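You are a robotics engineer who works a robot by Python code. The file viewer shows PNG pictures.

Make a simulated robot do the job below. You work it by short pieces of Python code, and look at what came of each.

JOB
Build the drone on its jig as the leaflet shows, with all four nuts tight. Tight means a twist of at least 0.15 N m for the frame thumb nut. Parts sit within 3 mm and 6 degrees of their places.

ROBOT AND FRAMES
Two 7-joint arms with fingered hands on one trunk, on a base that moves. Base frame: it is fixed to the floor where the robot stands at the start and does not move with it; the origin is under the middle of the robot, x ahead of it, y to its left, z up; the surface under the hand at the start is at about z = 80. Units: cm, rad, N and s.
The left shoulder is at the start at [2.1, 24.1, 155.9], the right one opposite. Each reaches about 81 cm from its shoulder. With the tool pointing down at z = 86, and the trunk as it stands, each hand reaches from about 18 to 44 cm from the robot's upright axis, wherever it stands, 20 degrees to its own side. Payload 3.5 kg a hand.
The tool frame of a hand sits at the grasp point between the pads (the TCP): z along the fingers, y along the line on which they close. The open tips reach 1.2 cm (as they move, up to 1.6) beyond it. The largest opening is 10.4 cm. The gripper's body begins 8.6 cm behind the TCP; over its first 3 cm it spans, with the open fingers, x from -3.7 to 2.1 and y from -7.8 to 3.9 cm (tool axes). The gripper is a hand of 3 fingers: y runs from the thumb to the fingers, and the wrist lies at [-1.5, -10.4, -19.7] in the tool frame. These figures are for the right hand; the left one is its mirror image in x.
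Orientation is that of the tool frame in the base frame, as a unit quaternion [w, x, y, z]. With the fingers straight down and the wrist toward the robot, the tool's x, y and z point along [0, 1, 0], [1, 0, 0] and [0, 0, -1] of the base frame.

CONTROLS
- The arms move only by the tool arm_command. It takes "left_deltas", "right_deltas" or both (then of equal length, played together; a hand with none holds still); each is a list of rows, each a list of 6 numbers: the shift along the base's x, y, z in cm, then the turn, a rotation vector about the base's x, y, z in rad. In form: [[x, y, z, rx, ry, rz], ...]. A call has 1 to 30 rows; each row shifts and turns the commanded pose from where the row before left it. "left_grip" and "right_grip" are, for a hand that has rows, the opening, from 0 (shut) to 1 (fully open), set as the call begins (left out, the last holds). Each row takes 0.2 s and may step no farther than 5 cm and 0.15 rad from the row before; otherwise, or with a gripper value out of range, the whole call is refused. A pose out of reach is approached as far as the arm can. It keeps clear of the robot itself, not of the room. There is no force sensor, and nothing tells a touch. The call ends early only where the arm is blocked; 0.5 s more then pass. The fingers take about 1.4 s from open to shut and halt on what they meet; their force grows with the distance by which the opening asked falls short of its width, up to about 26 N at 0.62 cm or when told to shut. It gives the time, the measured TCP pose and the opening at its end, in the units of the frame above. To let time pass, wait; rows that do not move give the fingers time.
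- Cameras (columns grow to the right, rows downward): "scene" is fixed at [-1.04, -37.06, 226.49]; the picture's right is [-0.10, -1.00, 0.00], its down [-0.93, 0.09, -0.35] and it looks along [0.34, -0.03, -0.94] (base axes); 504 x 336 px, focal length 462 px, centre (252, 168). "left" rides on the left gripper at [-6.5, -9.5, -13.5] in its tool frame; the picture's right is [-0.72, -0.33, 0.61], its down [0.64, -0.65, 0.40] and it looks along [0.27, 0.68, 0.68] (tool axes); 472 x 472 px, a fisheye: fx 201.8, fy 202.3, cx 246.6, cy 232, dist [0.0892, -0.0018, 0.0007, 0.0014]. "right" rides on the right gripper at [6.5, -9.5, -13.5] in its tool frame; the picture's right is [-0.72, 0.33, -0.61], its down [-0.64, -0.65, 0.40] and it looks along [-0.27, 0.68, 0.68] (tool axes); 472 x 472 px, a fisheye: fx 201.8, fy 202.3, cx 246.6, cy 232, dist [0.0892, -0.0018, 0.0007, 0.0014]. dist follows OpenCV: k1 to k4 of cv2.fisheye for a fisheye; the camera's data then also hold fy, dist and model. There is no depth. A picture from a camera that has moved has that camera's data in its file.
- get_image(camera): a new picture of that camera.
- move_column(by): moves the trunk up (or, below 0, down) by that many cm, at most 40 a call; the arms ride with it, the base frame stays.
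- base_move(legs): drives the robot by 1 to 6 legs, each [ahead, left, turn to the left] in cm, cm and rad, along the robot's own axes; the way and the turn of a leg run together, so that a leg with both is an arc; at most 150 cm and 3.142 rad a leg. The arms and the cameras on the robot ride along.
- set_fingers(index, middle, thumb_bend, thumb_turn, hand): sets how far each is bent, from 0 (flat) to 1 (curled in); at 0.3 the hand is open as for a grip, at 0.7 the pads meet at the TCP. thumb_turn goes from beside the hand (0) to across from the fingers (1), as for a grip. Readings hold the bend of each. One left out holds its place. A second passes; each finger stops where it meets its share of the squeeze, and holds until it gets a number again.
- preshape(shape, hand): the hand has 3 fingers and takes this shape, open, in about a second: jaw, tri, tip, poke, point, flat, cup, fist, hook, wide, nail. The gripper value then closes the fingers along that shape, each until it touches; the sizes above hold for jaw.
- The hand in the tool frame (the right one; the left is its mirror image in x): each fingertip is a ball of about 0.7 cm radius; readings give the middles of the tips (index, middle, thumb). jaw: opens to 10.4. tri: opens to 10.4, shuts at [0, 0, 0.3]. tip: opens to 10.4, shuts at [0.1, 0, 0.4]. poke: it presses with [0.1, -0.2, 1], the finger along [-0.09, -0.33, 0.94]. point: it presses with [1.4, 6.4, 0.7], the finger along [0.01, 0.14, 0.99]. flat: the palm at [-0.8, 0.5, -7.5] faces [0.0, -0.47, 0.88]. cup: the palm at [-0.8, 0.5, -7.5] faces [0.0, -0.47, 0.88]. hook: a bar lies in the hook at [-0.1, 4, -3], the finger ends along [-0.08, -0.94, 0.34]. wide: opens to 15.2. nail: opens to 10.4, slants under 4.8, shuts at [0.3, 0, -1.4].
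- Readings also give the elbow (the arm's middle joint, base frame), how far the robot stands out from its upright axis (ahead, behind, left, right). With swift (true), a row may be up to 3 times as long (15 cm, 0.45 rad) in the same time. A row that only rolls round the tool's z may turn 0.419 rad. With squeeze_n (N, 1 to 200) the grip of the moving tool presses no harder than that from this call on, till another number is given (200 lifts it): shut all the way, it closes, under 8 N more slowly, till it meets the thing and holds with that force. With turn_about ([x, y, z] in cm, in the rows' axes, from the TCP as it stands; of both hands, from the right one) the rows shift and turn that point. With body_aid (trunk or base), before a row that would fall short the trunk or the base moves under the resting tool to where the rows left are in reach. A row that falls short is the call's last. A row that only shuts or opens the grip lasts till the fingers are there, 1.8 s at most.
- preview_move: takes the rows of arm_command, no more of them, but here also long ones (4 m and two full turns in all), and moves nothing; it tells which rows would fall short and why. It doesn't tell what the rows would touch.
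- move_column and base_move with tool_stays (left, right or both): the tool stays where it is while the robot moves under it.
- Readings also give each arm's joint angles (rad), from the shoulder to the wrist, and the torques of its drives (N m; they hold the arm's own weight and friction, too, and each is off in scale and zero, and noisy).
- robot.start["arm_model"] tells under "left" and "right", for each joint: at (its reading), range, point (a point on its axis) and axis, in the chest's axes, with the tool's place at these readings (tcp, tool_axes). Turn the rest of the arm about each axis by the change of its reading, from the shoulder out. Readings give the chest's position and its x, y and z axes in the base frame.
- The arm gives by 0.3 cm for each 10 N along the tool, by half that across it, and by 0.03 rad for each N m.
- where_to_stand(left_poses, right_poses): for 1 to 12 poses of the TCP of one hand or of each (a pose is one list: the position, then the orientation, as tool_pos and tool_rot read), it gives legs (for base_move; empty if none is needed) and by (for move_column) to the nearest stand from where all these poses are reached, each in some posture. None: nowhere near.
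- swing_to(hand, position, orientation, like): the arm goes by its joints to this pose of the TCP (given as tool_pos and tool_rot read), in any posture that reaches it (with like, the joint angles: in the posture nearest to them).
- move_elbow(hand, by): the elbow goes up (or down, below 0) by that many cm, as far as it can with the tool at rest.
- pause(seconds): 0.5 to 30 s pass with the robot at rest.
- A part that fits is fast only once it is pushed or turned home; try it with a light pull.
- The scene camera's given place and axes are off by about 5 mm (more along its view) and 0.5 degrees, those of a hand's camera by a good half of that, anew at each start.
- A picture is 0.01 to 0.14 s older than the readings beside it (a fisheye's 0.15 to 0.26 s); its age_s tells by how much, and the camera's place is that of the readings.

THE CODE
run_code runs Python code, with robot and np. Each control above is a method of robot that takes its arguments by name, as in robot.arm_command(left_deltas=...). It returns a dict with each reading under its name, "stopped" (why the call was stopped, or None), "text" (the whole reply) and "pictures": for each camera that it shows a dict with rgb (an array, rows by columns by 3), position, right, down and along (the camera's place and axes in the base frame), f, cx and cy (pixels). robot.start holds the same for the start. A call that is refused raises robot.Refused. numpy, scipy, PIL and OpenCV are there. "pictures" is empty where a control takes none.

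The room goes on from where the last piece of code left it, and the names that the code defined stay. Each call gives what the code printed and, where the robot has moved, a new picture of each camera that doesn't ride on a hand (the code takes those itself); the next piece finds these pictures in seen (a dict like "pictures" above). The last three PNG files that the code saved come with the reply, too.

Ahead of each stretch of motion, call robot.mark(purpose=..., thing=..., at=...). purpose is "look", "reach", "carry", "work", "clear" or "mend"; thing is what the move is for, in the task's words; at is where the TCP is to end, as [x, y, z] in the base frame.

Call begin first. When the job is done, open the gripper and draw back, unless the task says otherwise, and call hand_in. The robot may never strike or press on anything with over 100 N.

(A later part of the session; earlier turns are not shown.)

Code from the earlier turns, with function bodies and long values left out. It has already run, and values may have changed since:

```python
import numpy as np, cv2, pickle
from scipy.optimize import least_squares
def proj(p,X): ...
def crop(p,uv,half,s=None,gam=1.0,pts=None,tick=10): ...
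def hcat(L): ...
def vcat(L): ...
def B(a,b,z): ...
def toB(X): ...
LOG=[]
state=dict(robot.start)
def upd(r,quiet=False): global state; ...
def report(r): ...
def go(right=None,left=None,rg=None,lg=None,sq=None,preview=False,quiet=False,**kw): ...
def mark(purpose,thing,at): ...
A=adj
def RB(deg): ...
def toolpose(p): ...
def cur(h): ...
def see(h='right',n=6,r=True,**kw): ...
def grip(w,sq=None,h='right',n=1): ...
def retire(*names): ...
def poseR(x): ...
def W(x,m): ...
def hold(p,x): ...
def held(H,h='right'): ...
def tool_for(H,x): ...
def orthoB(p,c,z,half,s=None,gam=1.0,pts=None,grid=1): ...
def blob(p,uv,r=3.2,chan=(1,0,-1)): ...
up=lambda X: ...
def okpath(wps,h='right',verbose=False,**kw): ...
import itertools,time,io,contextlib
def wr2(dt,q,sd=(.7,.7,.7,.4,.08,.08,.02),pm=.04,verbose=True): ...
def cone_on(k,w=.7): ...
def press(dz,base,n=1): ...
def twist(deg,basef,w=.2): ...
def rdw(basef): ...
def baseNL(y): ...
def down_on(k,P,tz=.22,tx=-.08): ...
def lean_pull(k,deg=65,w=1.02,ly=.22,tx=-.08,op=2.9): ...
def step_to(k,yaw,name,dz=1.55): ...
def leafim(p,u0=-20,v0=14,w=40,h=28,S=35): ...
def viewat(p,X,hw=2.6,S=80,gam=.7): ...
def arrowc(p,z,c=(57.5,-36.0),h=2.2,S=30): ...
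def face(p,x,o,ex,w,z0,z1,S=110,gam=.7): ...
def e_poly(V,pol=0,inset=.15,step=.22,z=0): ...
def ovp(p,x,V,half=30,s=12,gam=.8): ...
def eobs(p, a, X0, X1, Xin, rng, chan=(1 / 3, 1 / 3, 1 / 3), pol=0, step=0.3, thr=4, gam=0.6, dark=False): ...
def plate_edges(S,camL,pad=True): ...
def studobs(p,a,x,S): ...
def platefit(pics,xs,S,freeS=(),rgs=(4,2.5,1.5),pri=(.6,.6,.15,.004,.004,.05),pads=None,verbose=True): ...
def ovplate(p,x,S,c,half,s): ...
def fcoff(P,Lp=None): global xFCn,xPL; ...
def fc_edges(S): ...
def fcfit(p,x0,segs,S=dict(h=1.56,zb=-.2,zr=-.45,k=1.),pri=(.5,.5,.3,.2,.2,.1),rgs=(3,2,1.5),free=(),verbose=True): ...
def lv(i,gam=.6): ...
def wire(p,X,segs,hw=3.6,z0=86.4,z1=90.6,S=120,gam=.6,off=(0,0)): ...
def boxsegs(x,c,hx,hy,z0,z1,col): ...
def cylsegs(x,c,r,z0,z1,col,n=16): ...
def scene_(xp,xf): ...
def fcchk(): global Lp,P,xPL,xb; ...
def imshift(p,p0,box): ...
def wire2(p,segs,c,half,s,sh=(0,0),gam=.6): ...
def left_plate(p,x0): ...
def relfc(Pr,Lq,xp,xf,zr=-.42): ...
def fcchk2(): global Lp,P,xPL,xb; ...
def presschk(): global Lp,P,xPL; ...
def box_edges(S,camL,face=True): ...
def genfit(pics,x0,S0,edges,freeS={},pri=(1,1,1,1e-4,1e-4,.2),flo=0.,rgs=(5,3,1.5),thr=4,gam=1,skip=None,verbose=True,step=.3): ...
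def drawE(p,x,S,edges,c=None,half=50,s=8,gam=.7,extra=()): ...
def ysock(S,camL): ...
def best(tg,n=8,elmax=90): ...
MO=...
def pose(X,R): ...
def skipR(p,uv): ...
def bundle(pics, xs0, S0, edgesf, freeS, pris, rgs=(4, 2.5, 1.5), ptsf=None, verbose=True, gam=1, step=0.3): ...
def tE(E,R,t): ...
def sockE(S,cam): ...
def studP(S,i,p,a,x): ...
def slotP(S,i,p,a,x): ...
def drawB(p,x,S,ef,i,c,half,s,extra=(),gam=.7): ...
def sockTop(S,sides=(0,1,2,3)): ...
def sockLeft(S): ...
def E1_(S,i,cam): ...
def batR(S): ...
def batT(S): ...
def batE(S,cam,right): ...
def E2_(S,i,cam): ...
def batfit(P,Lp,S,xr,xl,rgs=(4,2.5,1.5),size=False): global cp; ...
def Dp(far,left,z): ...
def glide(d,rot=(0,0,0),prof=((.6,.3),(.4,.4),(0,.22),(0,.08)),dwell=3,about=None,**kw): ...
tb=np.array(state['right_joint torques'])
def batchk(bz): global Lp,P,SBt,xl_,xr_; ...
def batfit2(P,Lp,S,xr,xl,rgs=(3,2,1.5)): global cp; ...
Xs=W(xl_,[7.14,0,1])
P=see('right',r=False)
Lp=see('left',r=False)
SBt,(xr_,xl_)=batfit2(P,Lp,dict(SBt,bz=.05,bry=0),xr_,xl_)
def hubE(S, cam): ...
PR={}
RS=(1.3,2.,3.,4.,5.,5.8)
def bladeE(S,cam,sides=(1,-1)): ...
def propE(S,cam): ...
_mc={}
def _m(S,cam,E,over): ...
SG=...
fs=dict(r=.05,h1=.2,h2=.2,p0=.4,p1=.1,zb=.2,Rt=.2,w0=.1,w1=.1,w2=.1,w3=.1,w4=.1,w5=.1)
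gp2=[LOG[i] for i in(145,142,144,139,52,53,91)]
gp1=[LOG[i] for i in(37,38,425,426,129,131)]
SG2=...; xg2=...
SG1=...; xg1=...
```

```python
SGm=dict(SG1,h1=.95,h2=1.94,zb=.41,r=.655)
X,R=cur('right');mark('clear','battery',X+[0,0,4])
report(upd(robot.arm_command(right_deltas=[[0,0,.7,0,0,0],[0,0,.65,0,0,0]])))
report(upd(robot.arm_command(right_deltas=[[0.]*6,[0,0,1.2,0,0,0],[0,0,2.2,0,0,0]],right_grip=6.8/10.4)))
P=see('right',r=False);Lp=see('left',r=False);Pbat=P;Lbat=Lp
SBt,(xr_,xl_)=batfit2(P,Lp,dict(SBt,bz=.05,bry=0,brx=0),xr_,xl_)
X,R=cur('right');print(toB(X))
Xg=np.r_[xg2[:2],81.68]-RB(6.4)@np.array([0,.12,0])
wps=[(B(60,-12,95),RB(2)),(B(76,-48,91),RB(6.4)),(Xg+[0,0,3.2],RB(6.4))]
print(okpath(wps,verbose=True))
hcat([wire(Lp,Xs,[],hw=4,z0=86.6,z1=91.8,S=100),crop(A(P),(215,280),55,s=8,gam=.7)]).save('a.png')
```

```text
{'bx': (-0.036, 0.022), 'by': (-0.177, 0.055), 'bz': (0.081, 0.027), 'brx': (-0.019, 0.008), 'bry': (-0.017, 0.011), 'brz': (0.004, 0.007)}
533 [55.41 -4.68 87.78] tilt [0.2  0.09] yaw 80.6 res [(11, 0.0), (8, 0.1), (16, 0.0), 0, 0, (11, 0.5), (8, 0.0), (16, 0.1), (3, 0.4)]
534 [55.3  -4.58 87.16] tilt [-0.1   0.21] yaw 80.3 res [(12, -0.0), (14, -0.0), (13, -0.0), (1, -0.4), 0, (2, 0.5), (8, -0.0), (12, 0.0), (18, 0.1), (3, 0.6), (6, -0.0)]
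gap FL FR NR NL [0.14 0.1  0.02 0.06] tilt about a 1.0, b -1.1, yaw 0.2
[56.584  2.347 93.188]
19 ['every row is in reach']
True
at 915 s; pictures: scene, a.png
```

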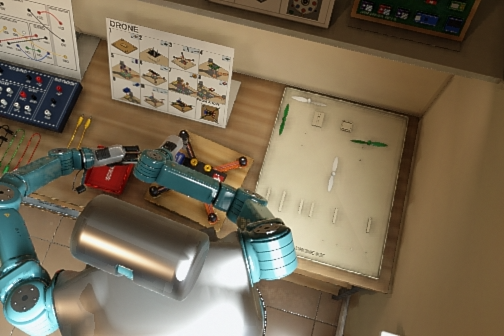

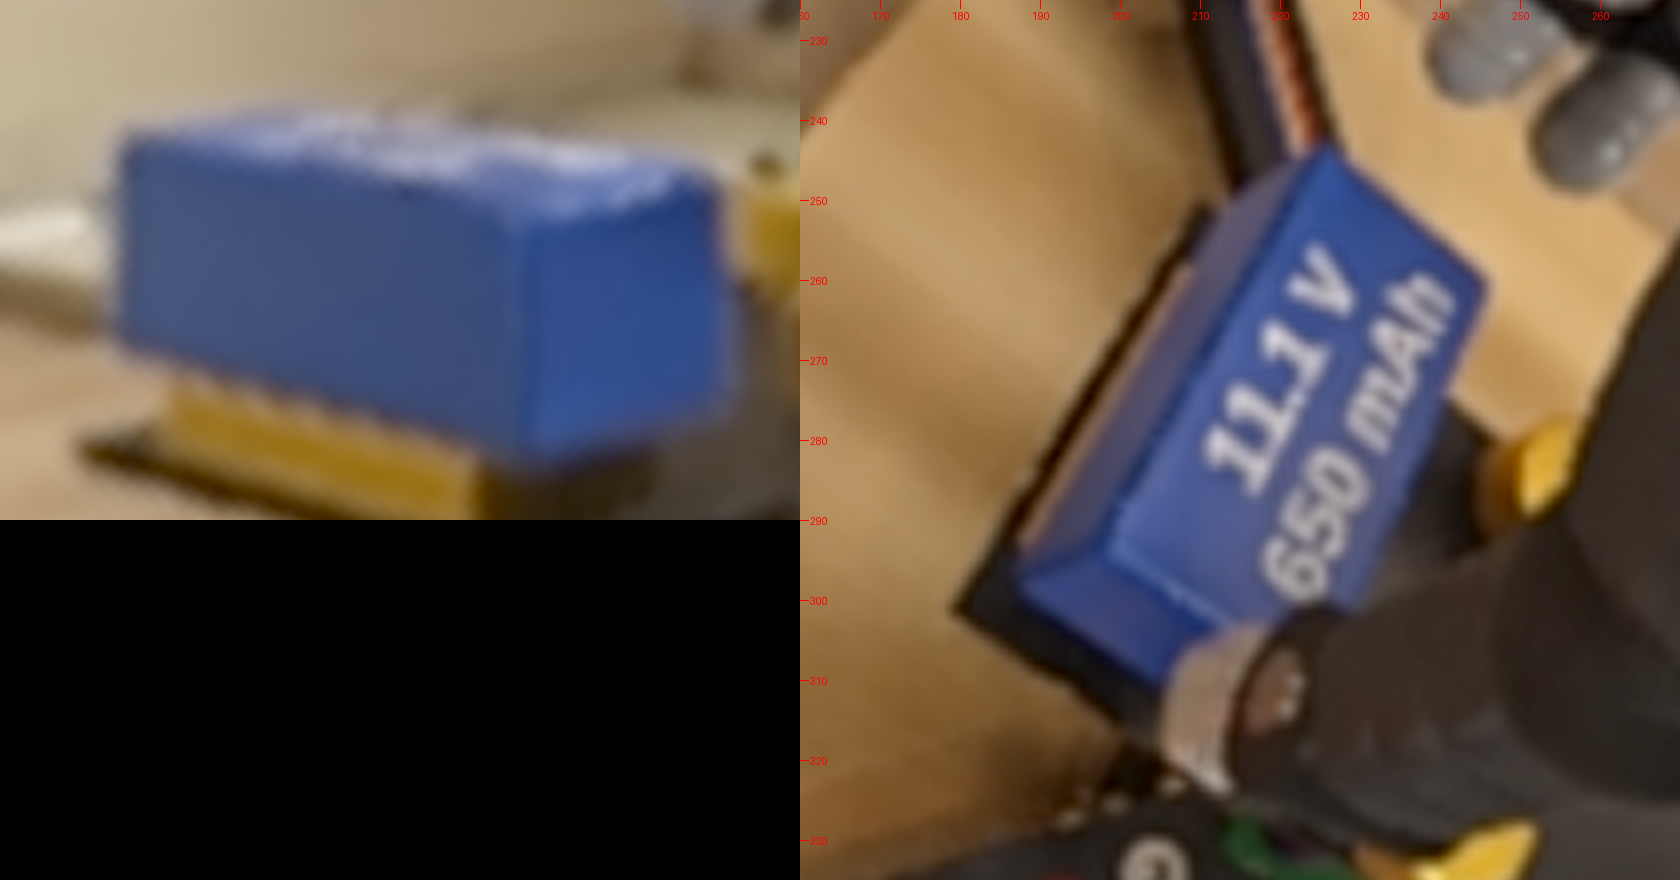

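```python
Pm=see('right',r=False)
mark('reach','green propeller',Xg)
go(right=wps,rg=2.4/10.4,dwell=3)
P=see('right');print(toB(cur('right')[0]),state['right_fingertips'])
def handmask(p,uv,grow=2.):
    # True where the pixel lies on a finger (capsules in the tool frame)
    Xt,Rt=toolpose(p);a=A(p);tp=np.array(p['tips']).reshape(3,3);m=np.zeros(len(uv),bool)
    for t,dv in zip(tp,([0,.55,-.84],[0,.55,-.84],[0,-.45,-.89])):
        for s in np.arange(0,3.2,.3):
            c=Xt+Rt@(t+s*np.array(dv));rr=(.72+.1*s)*202/np.linalg.norm(c-a['position'])+grow
            m|=np.linalg.norm(uv-proj(a,c),axis=1)<rr
    m|=(uv[:,0]>236)&((uv[:,0]-240)*.8+(uv[:,1]-282)*.6>0)&(uv[:,1]<320)
    return m
def propfit(P,x0,S,pri=(.4,.4,.01,1e-4,1e-4,.08),rgs=(4,2.5,1.5),verbose=True):
    with contextlib.redirect_stdout(io.StringIO()):_,x,_=genfit([P],x0,S,propE,pri=pri,rgs=rgs,thr=2,step=.3,skip=handmask)
    X,R=toolpose(P)
    if verbose:print(P['i'],'prop',toB(x[:3]),'tilt',np.degrees(toB(x[3:5])).round(1),'yaw %.1f'%np.degrees(x[5]),'in tool',((x[:3]-X)@R).round(2))
    return x
xp=propfit(P,xg2,SGm)
drawE(P,xp,SGm,propE,half=70,s=6.5).save('a.png')
```

```text
right B [ 82.493 -56.211  84.67 ] rot/down [-0.1  0.1  6.3] w 2.41 elbow [ 47.1 -53.8 115. ] q [0.236, 1.04, -0.201, 0.815, 1.384, -0.595, -0.332]
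t 920.2 chest [ 16.6 -13.7 130.3] [8.36, -19.46, 0.132]
few features 2
[ 82.562 -56.16   84.706] [[0.71, 1.81, 0.36], [-0.86, 1.88, 0.43], [-0.06, -1.96, 0.27]]
536 prop [ 82.601 -56.135  80.451] tilt [-0. -0.] yaw 96.2 in tool [0.03 0.05 4.26]
at 920 s; pictures: scene, a.png
```

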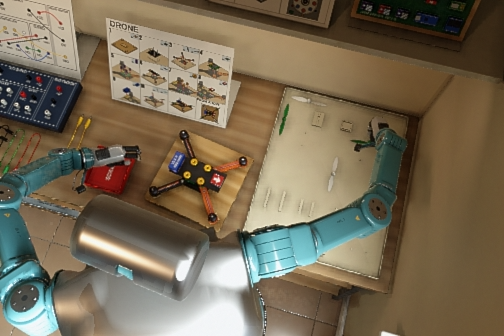

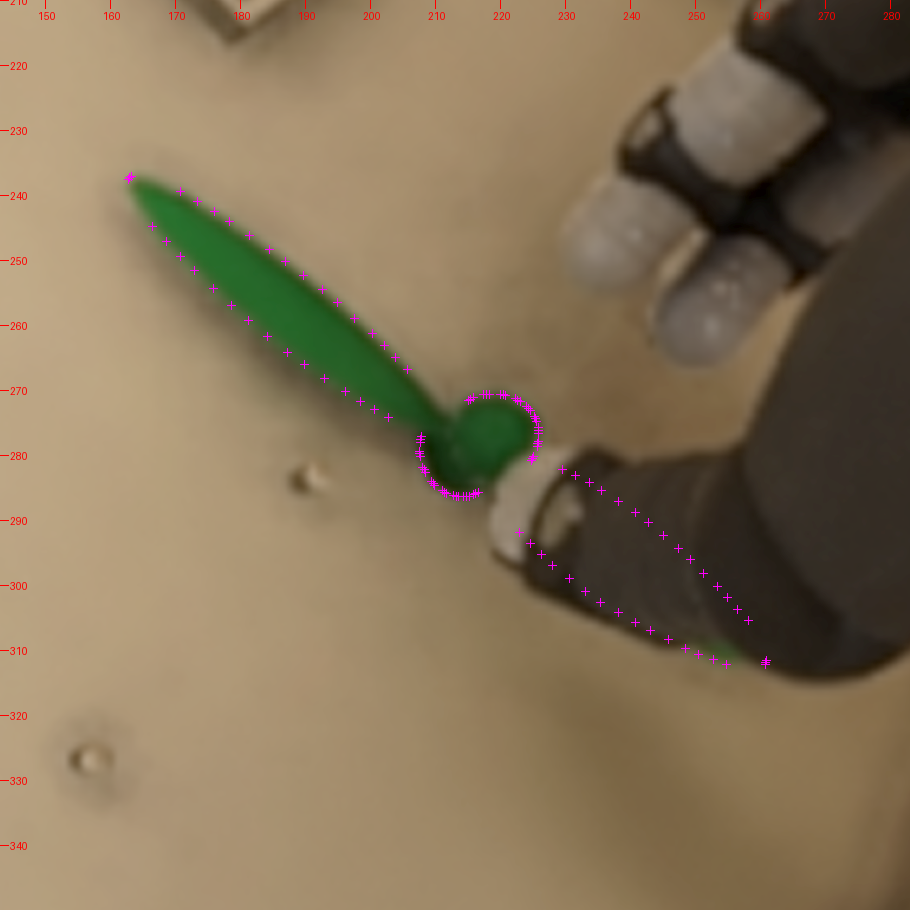

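```python
X,R=cur('right');d=xp[:3]-R@np.array([-.05,.1,1.23])-X;print(toB(d))
glide(d,prof=((.6,.3),(.4,.38),(0,.24),(0,.08)),dwell=3)
P=see('right',r=False);xp=propfit(P,xp,SGm);propfit(P,xp,SGm,pri=(.4,.4,.3,1e-4,1e-4,.08),rgs=(2,1.5))
drawE(P,xp,SGm,propE,half=55,s=8).save('a.png')
```

```text
[-0.065  0.067 -3.025]
537 prop [ 82.461 -56.102  80.448] tilt [-0. -0.] yaw 96.0 in tool [-0.01 -0.    1.22]
537 prop [ 82.69  -56.127  80.148] tilt [-0. -0.] yaw 96.4 in tool [-0.06  0.22  1.52]
at 922 s; pictures: scene, a.png
```

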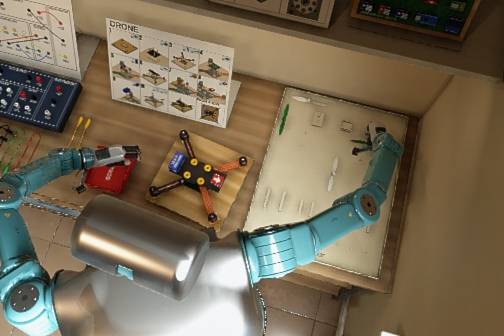

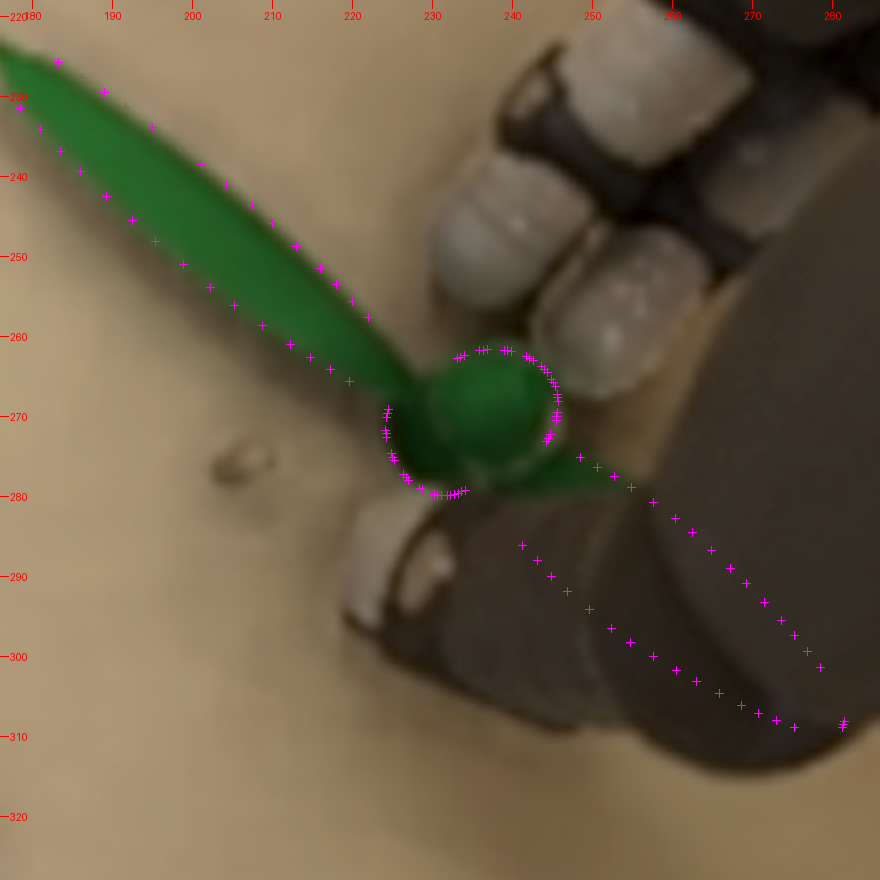

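```python
mark('reach','green propeller',cur('right')[0])
grip(0,sq=10,n=2)
P=see('right',r=False);xp=propfit(P,xp,SGm);propfit(P,xp,SGm,pri=(.4,.4,.01,.1,.1,.08),rgs=(2,1.5))
drawE(P,xp,SGm,propE,half=55,s=8).save('a.png');Pp0=P
```

```text
width 0.68 [[0.85, 0.66, 0.38], [-0.99, 1.01, 0.35], [0.02, -1.07, 0.14]] [0.7, 0.68, 0.67, 1.0] t 923.3
538 prop [ 82.551 -56.177  80.446] tilt [-0.  0.] yaw 93.7 in tool [-0.09  0.08  1.23]
538 prop [ 82.556 -56.171  80.445] tilt [-3.6  2.6] yaw 91.4 in tool [-0.08  0.09  1.23]
at 923 s; pictures: scene, a.png
```

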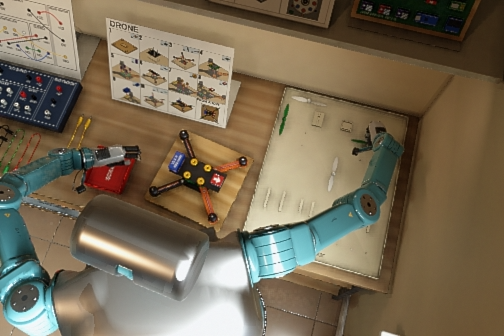

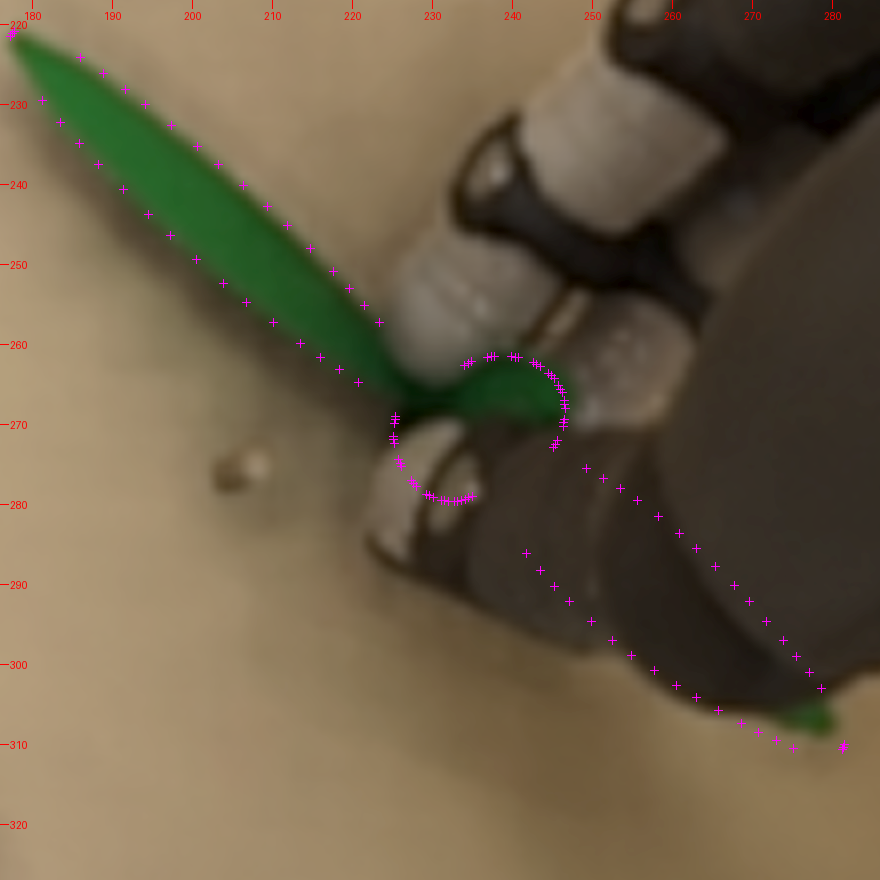

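```python
retire('pg');mark('carry','green propeller',MO['NL'])
glide(np.array([0,0,2.5]),prof=((0,.15),(0,.3),(0,.35),(0,.2)),dwell=2)
P=see('right',r=False);print(state['right_fingertips'])
hcat([crop(A(Pp0),(230,268),62,s=7,gam=.8),crop(A(P),(230,268),62,s=7,gam=.8)]).save('a.png')
```

```text
[[0.88, 0.74, 0.42], [-0.86, 0.81, 0.4], [-0.01, -1.17, 0.3]]
at 925 s; pictures: scene, a.png
```

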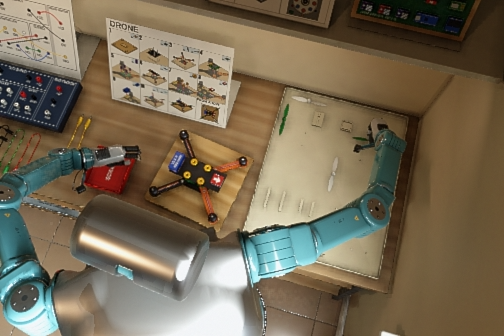

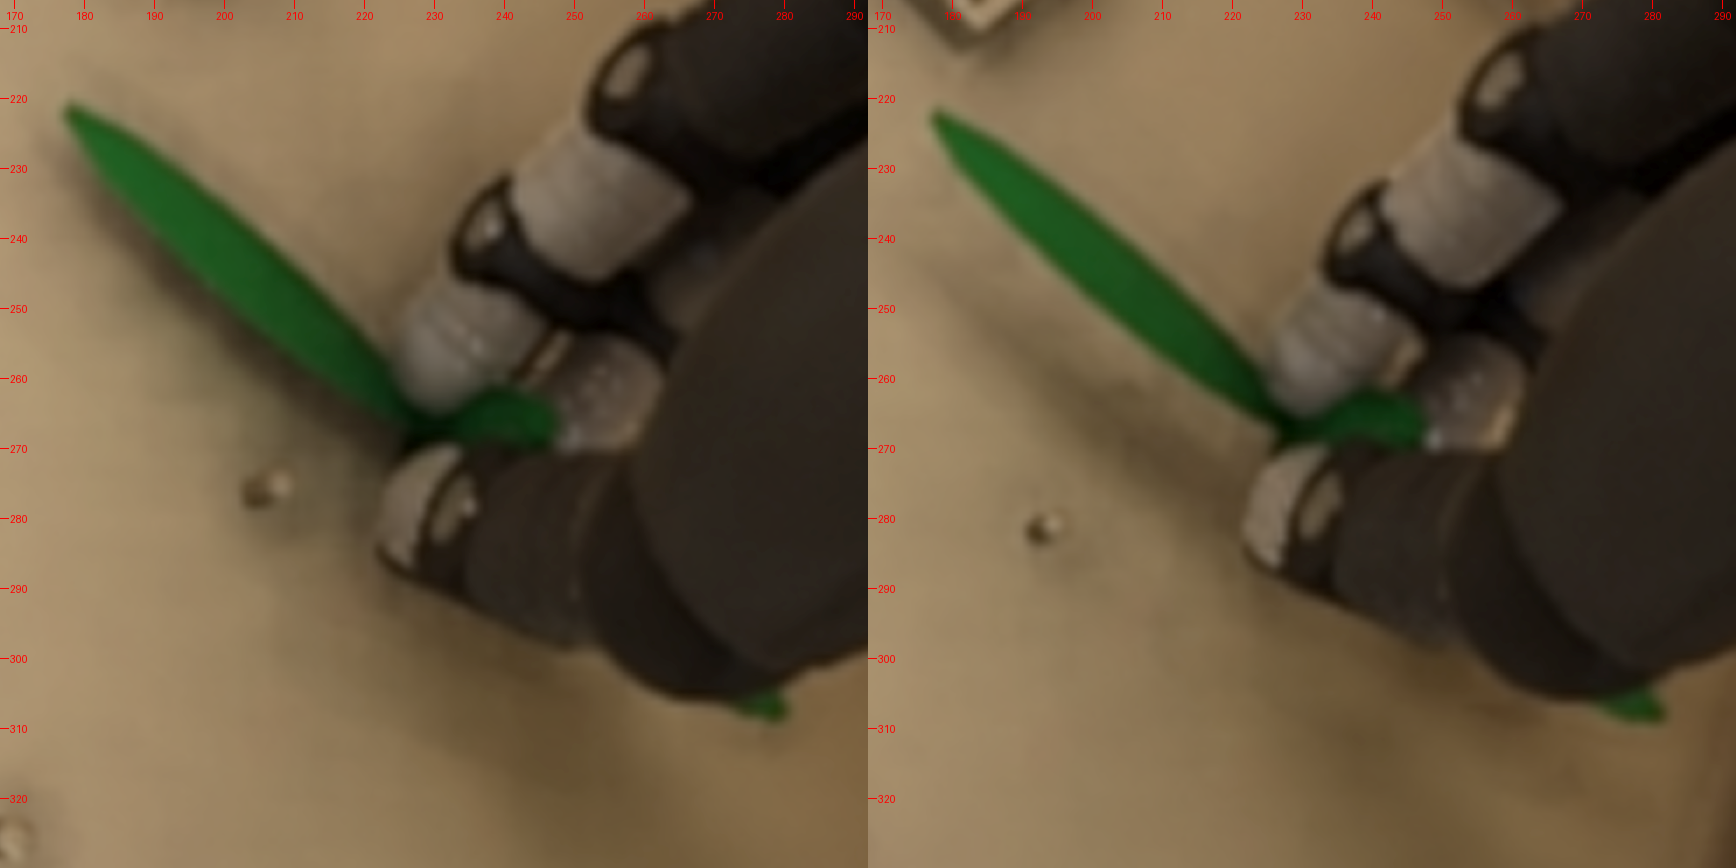

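```python
def handmask(p,uv,grow=1.):
    if p['cam']!='right':return np.zeros(len(uv),bool)
    Xt,Rt=toolpose(p);a=A(p);tp=np.array(p['tips']).reshape(3,3);m=np.zeros(len(uv),bool)
    t=tp[2]
    for s in np.arange(0,3.2,.3):
        c=Xt+Rt@(t+s*np.array([0,-.3,-.95]));rr=(.72+.1*s)*202/np.linalg.norm(c-a['position'])+grow
        m|=np.linalg.norm(uv-proj(a,c),axis=1)<rr
    v0=306.5+(-t[1]-1.12)*10
    m|=(uv[:,0]>246.5)&(uv[:,1]>268)&(uv[:,1]<v0)
    return m
X,R=cur('right');x0=np.r_[X+R@np.array([-.1,.08,1.23]),0,0,xp[5]]
xa_=propfit(P,x0,SGm,pri=(.4,.4,.01,.1,.05,.08),rgs=(3,2,1.5));xb_=propfit(P,x0,SGm,pri=(.4,.4,.3,.1,.05,.08),rgs=(3,2,1.5))
I1=drawE(P,xb_,SGm,propE,half=60,s=7)
def mview(p,X_,hw=2.6,z0=84,z1=89.5,S=90):return wire(p,X_,[],hw=hw,z0=z0,z1=z1,S=S)
hcat([I1,orthoB(Pm,toB(MO['NL'])[:2],86.35,2.4,s=100,gam=.6,grid=.5),mview(Lbat,MO['NL'])]).save('a.png')
```

```text
539 prop [ 82.547 -56.343  82.906] tilt [0.7 4.5] yaw 95.9 in tool [-0.14  0.08  1.23]
539 prop [ 82.522 -56.337  82.943] tilt [0.9 4.7] yaw 96.1 in tool [-0.13  0.05  1.19]
at 925 s; pictures: a.png
```

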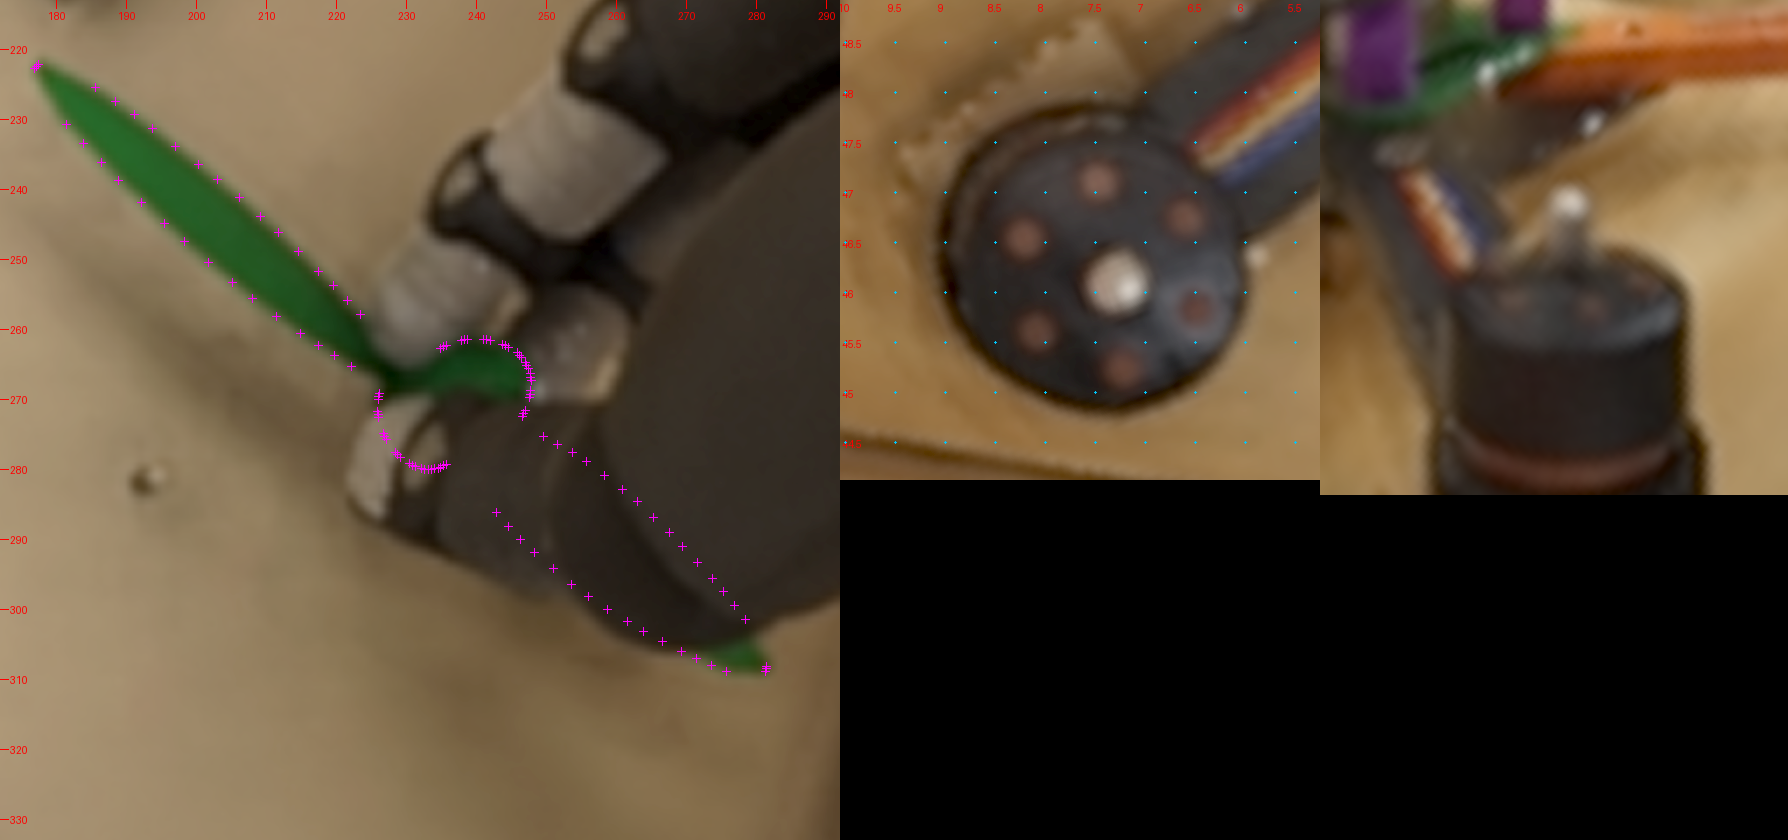

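```python
xh=xb_.copy();xh[3:5]*=.4
HP=hold(P,xh)
ARM={'FL':35.8,'NL':125.8,'NR':-144.2,'FR':-54.2}
SHF={'NL':B(46.2,7.35,86.4)}
xt=np.r_[SHF['NL']+[0,0,.85+2.2],0,0,np.radians(ARM['NL'])]
Xg,Rg=tool_for(HP,xt);X,R=cur('right');print(toB(Xg))
wps=[(B(77,-49,91.5),RB(10)),(B(57,-22,95.5),RB(25)),(B(47.5,3,94.5),RB(34)),(Xg,Rg)]
mark('carry','green propeller',Xg-[0,0,3])
if okpath(wps,v=3.6):
    go(right=wps,v=3.6,dwell=3)
    P=see('right',r=False);Lp=see('left',r=False)
    xh=propfit(P,held(HP),SGm,pri=(.4,.4,.1,.1,.05,.08),rgs=(3,2,1.5))
    hcat([drawE(P,xh,SGm,propE,half=60,s=7),wire(Lp,SHF['NL'],[],hw=3.5,z0=84.5,z1=92.5,S=105)]).save('a.png')
```

```text
[46.039  7.415 90.639]
right B [46.073  7.499 90.91 ] rot/down [-0.1 -2.4 35.9] w 0.53 elbow [ 39.3 -26.8 102.1] q [0.414, 0.031, -1.061, 1.833, -0.234, -1.574, 0.915]
t 930.1 chest [ 16.5 -13.7 130.2] [8.36, -19.46, 0.132]
540 prop [46.234  7.314 89.697] tilt [-3.3  3.5] yaw 129.2 in tool [-0.22 -0.03  1.2 ]
at 930 s; pictures: scene, a.png
```

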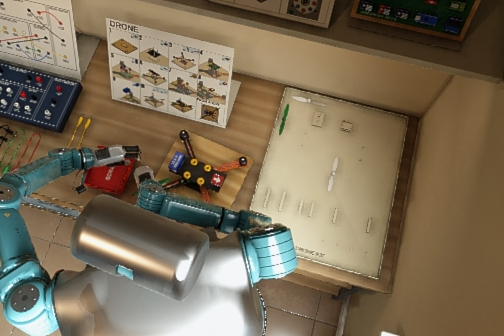

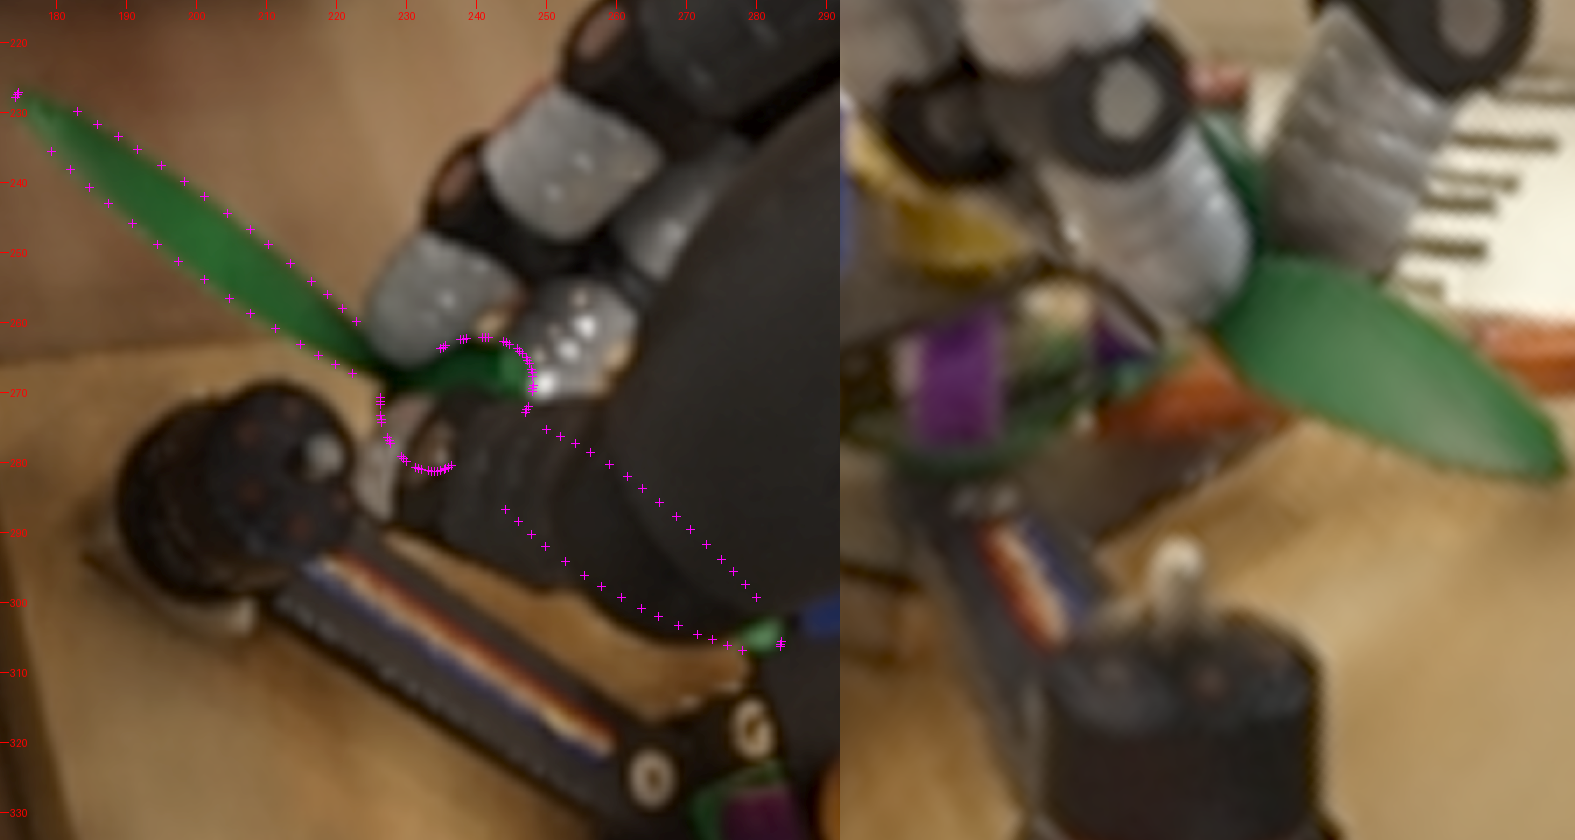

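```python
def tipblob(p,X_,r=None,chan=(0,0,1)):
    a=A(p);u=proj(a,X_);k=202/np.linalg.norm(X_-a['position']);im=cv2.GaussianBlur((p['rgb']@np.array(chan,float)).astype(np.float32),(0,0),.2*k)-cv2.GaussianBlur((p['rgb']@np.array(chan,float)).astype(np.float32),(0,0),.5*k)
    w=int(.6*k)+1;u0,v0=int(round(u[0])),int(round(u[1]));sub=im[v0-w:v0+w+1,u0-w:u0+w+1];j,i=np.unravel_index(sub.argmax(),sub.shape)
    return blob(p,(u0-w+i,v0-w+j),r=r or .36*k,chan=chan)
def occl(P,a,Xs,grow=.06):
    Xt,Rt=toolpose(P);tp=np.array(P['tips']).reshape(3,3);m=np.zeros(len(Xs),bool);v=Xs-a['position'];L=np.linalg.norm(v,axis=1);v=v/L[:,None]
    for t,dv in zip(tp,([0,.34,-.94],[0,.34,-.94],[0,-.42,-.91])):
        for s in np.arange(0,2.5,.25):
            c=Xt+Rt@(t+s*np.array(dv))-a['position'];al=v@c;m|=(np.sqrt(np.maximum(0,c@c-al**2))<.7+.04*s+grow)&(al<L+.15)
    return m
def propE2(S,cam):
    E=hubE(S,cam)
    def over(X):
        v=X-cam;Y=cam+v*(S['zb']-cam[2])/v[2];return abs(Y[1])<.25+.3*min(1.6,max(0,abs(Y[0])-.3)) and .3<abs(Y[0])<6.3
    return [e for e in E if not over(e[0])]+bladeE(S,cam)
def propjoint(P,Lq,xp0,Xtip,S,rgs=(4,2.5,1.5,1.2),uR=None,uL=None,sz=.15,chs=None,tip_pri=None,draw=True,ptilt=.08,off=None):
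    pics=[P]+([Lq] if Lq is not None else []);AA=[A(p) for p in pics];off=np.zeros(3) if off is None else off
    us=[uR if uR is not None else tipblob(P,Xtip)]+([uL if uL is not None else tipblob(Lq,Xtip+off)] if Lq is not None else [])
    Xt,Rt=toolpose(P);pri=np.array([.5,.5,.15,ptilt,ptilt,.1,.5,.5,sz,.4,.4,.3])
    if tip_pri is not None:pri[6:9]=tip_pri
    un=lambda v:(xp0+v[:6]*pri[:6],Xtip+v[6:9]*pri[6:9],[np.zeros(3),off+v[9:]*pri[9:]])
    v=np.zeros(12)
    for rg in rgs:
        x,Xs,of=un(v);OB=[]
        for i,(p,a) in enumerate(zip(pics,AA)):
            xi=x+up(of[i]);cam=(a['position']-xi[:3])@poseR(xi);M=[];U=[]
            for e in propE2(S,cam):
                o=eobs(p,a,W(xi,e[0]),W(xi,e[1]),W(xi,e[2]),rg,e[4] if chs is None else chs[i],e[3],thr=2.5,gam=1,step=.3)
                if len(o):M.append(np.array(e[0])+o[:,:1]*(np.array(e[1])-np.array(e[0])));U.append(o[:,1:])
            M=np.concatenate(M);U=np.concatenate(U);a2=dict(a,position=a['position']-of[i]);k=~occl(P,a2,W(x,M))
            if i==0:k&=~handmask(p,U[:,:2])
            OB.append((M[k],U[k]))
        def res(v):
            x,Xs,of=un(v);r=np.concatenate([((proj(a,W(x+up(o),M))-U[:,:2])*U[:,2:]).sum(1)/.5 for a,o,(M,U) in zip(AA,of,OB)]);c=max(1,rg/1.5)
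            return np.concatenate([v]+[(proj(a,Xs+o)-u)/.25 for a,o,u in zip(AA,of,us) if u is not False]+[np.sign(r)*c*np.sqrt(np.log1p((r/c)**2))])
        s=least_squares(res,v);v=s.x
    x,Xs,of=un(v);Cv=np.linalg.inv(s.jac.T@s.jac)*np.outer(pri,pri);J=np.c_[np.eye(3),np.zeros((3,3)),-np.eye(3),np.zeros((3,3))];sd=np.sqrt(np.diag(J@Cv@J.T))
    print('hub-tip',toB(x[:3]-Xs).round(2),'sd',sd.round(2),'tilt',np.degrees(toB(x[3:5])).round(1),'yaw %.1f'%np.degrees(x[5]),'in tool',((x[:3]-Xt)@Rt).round(2),'tip',toB(Xs).round(2),'loff',toB(of[1]).round(2),'n',[len(o[0]) for o in OB],'tipres',(s.fun[12:16]*.25).round(1))
    if draw:
        ims=[]
        for i,(p,a,o,(M,U)) in enumerate(zip(pics,AA,of,OB)):
            k=202/np.linalg.norm(x[:3]-a['position']);h=int(k*5.2);ims.append(crop(a,proj(a,(x[:3]+Xs)/2+o+[0,0,.7]),h,s=430/h,gam=.7,pts=list(proj(a,W(x+up(o),M)))+[proj(a,Xs+o),proj(a,x[:3]+o)]))
        hcat(ims).save('a.png')
    return x,Xs,of[1]
xh2,XT,LO=propjoint(P,Lp,xh,SHF['NL']+[0,0,.78],SGm)
```

```text
hub-tip [-0.8   0.48  2.4 ] sd [0.04 0.04 0.05] tilt [-1.5  5.3] yaw 131.4 in tool [-0.19  0.02  1.26] tip [47.06  6.89 87.24] loff [-0.27 -0.23 -0.38] n [40, 25] tipres [-0.3  0.1 -0.3 -0. ]
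at 930 s; pictures: a.png
```

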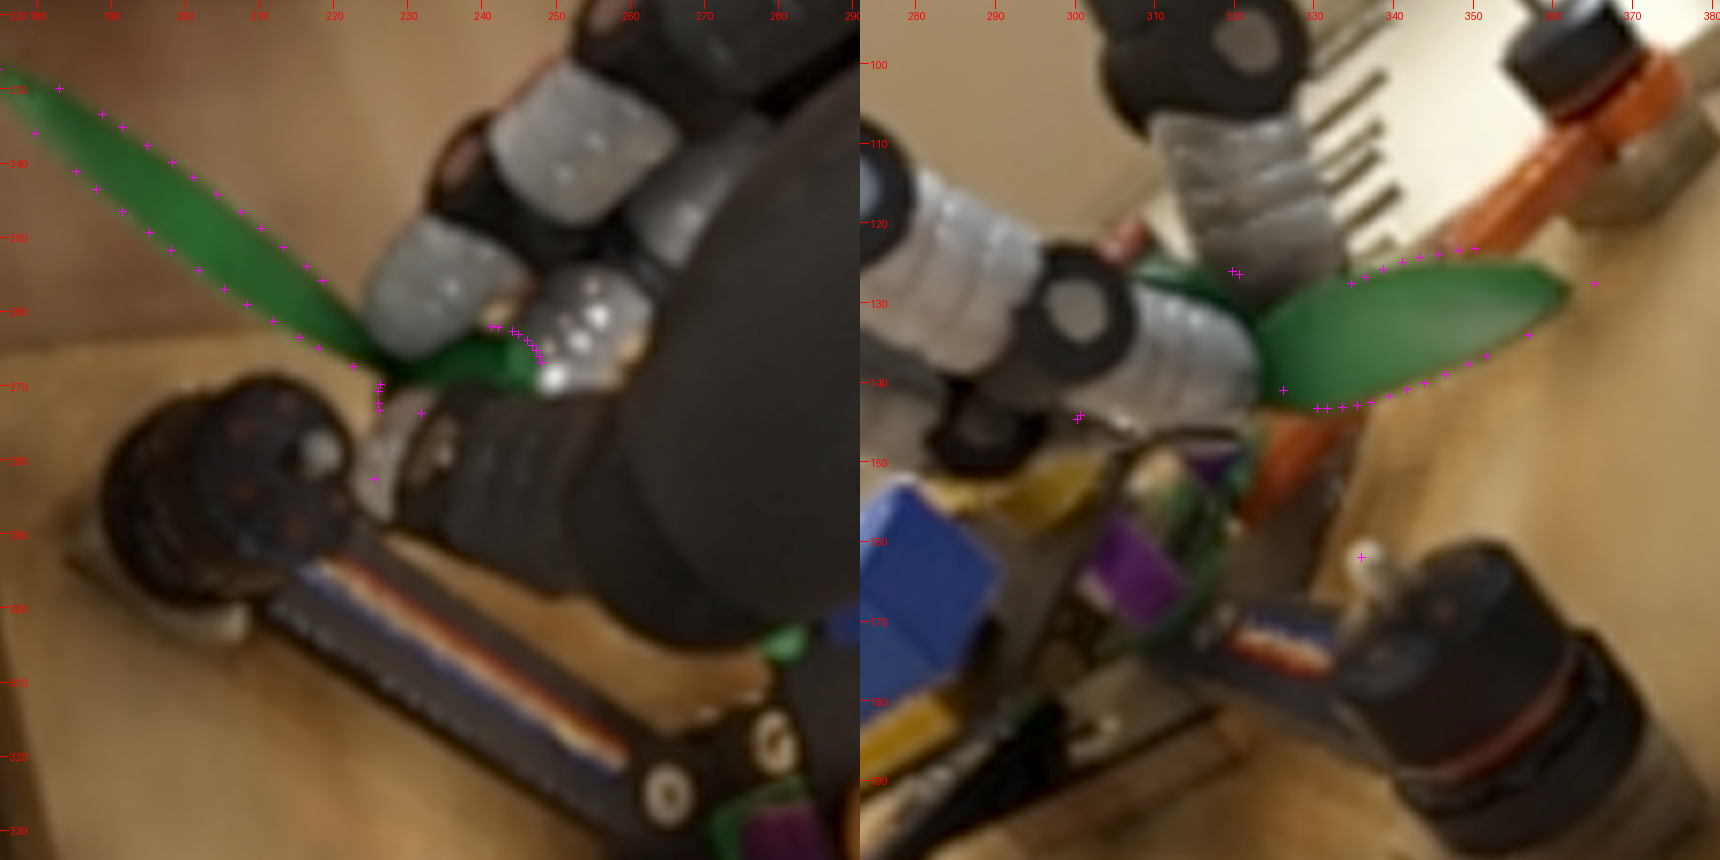

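```python
uR=blob(P,(218,279),r=3.3,chan=(0,0,1));print(uR)
xh2,XT,LO=propjoint(P,Lp,xh,SHF['NL']+[0,0,.78],SGm,uR=uR)
xh2,XT,LO=propjoint(P,Lp,xh2,XT,SGm,uR=uR,off=LO,rgs=(2.5,1.5,1.2))
```

```text
[218.539 278.824]
hub-tip [-0.23 -0.11  2.4 ] sd [0.04 0.04 0.04] tilt [-2.2  3.9] yaw 130.2 in tool [-0.19  0.04  1.3 ] tip [46.51  7.49 87.2 ] loff [-0.07  0.03 -0.01] n [39, 28] tipres [ 0.2 -0.1  0.2 -0. ]
hub-tip [-0.22 -0.11  2.39] sd [0.04 0.04 0.04] tilt [-2.1  4.1] yaw 130.3 in tool [-0.2   0.05  1.31] tip [46.51  7.49 87.2 ] loff [-0.07  0.01 -0.02] n [40, 27] tipres [ 0.2 -0.1  0.2 -0. ]
at 930 s; pictures: a.png
```

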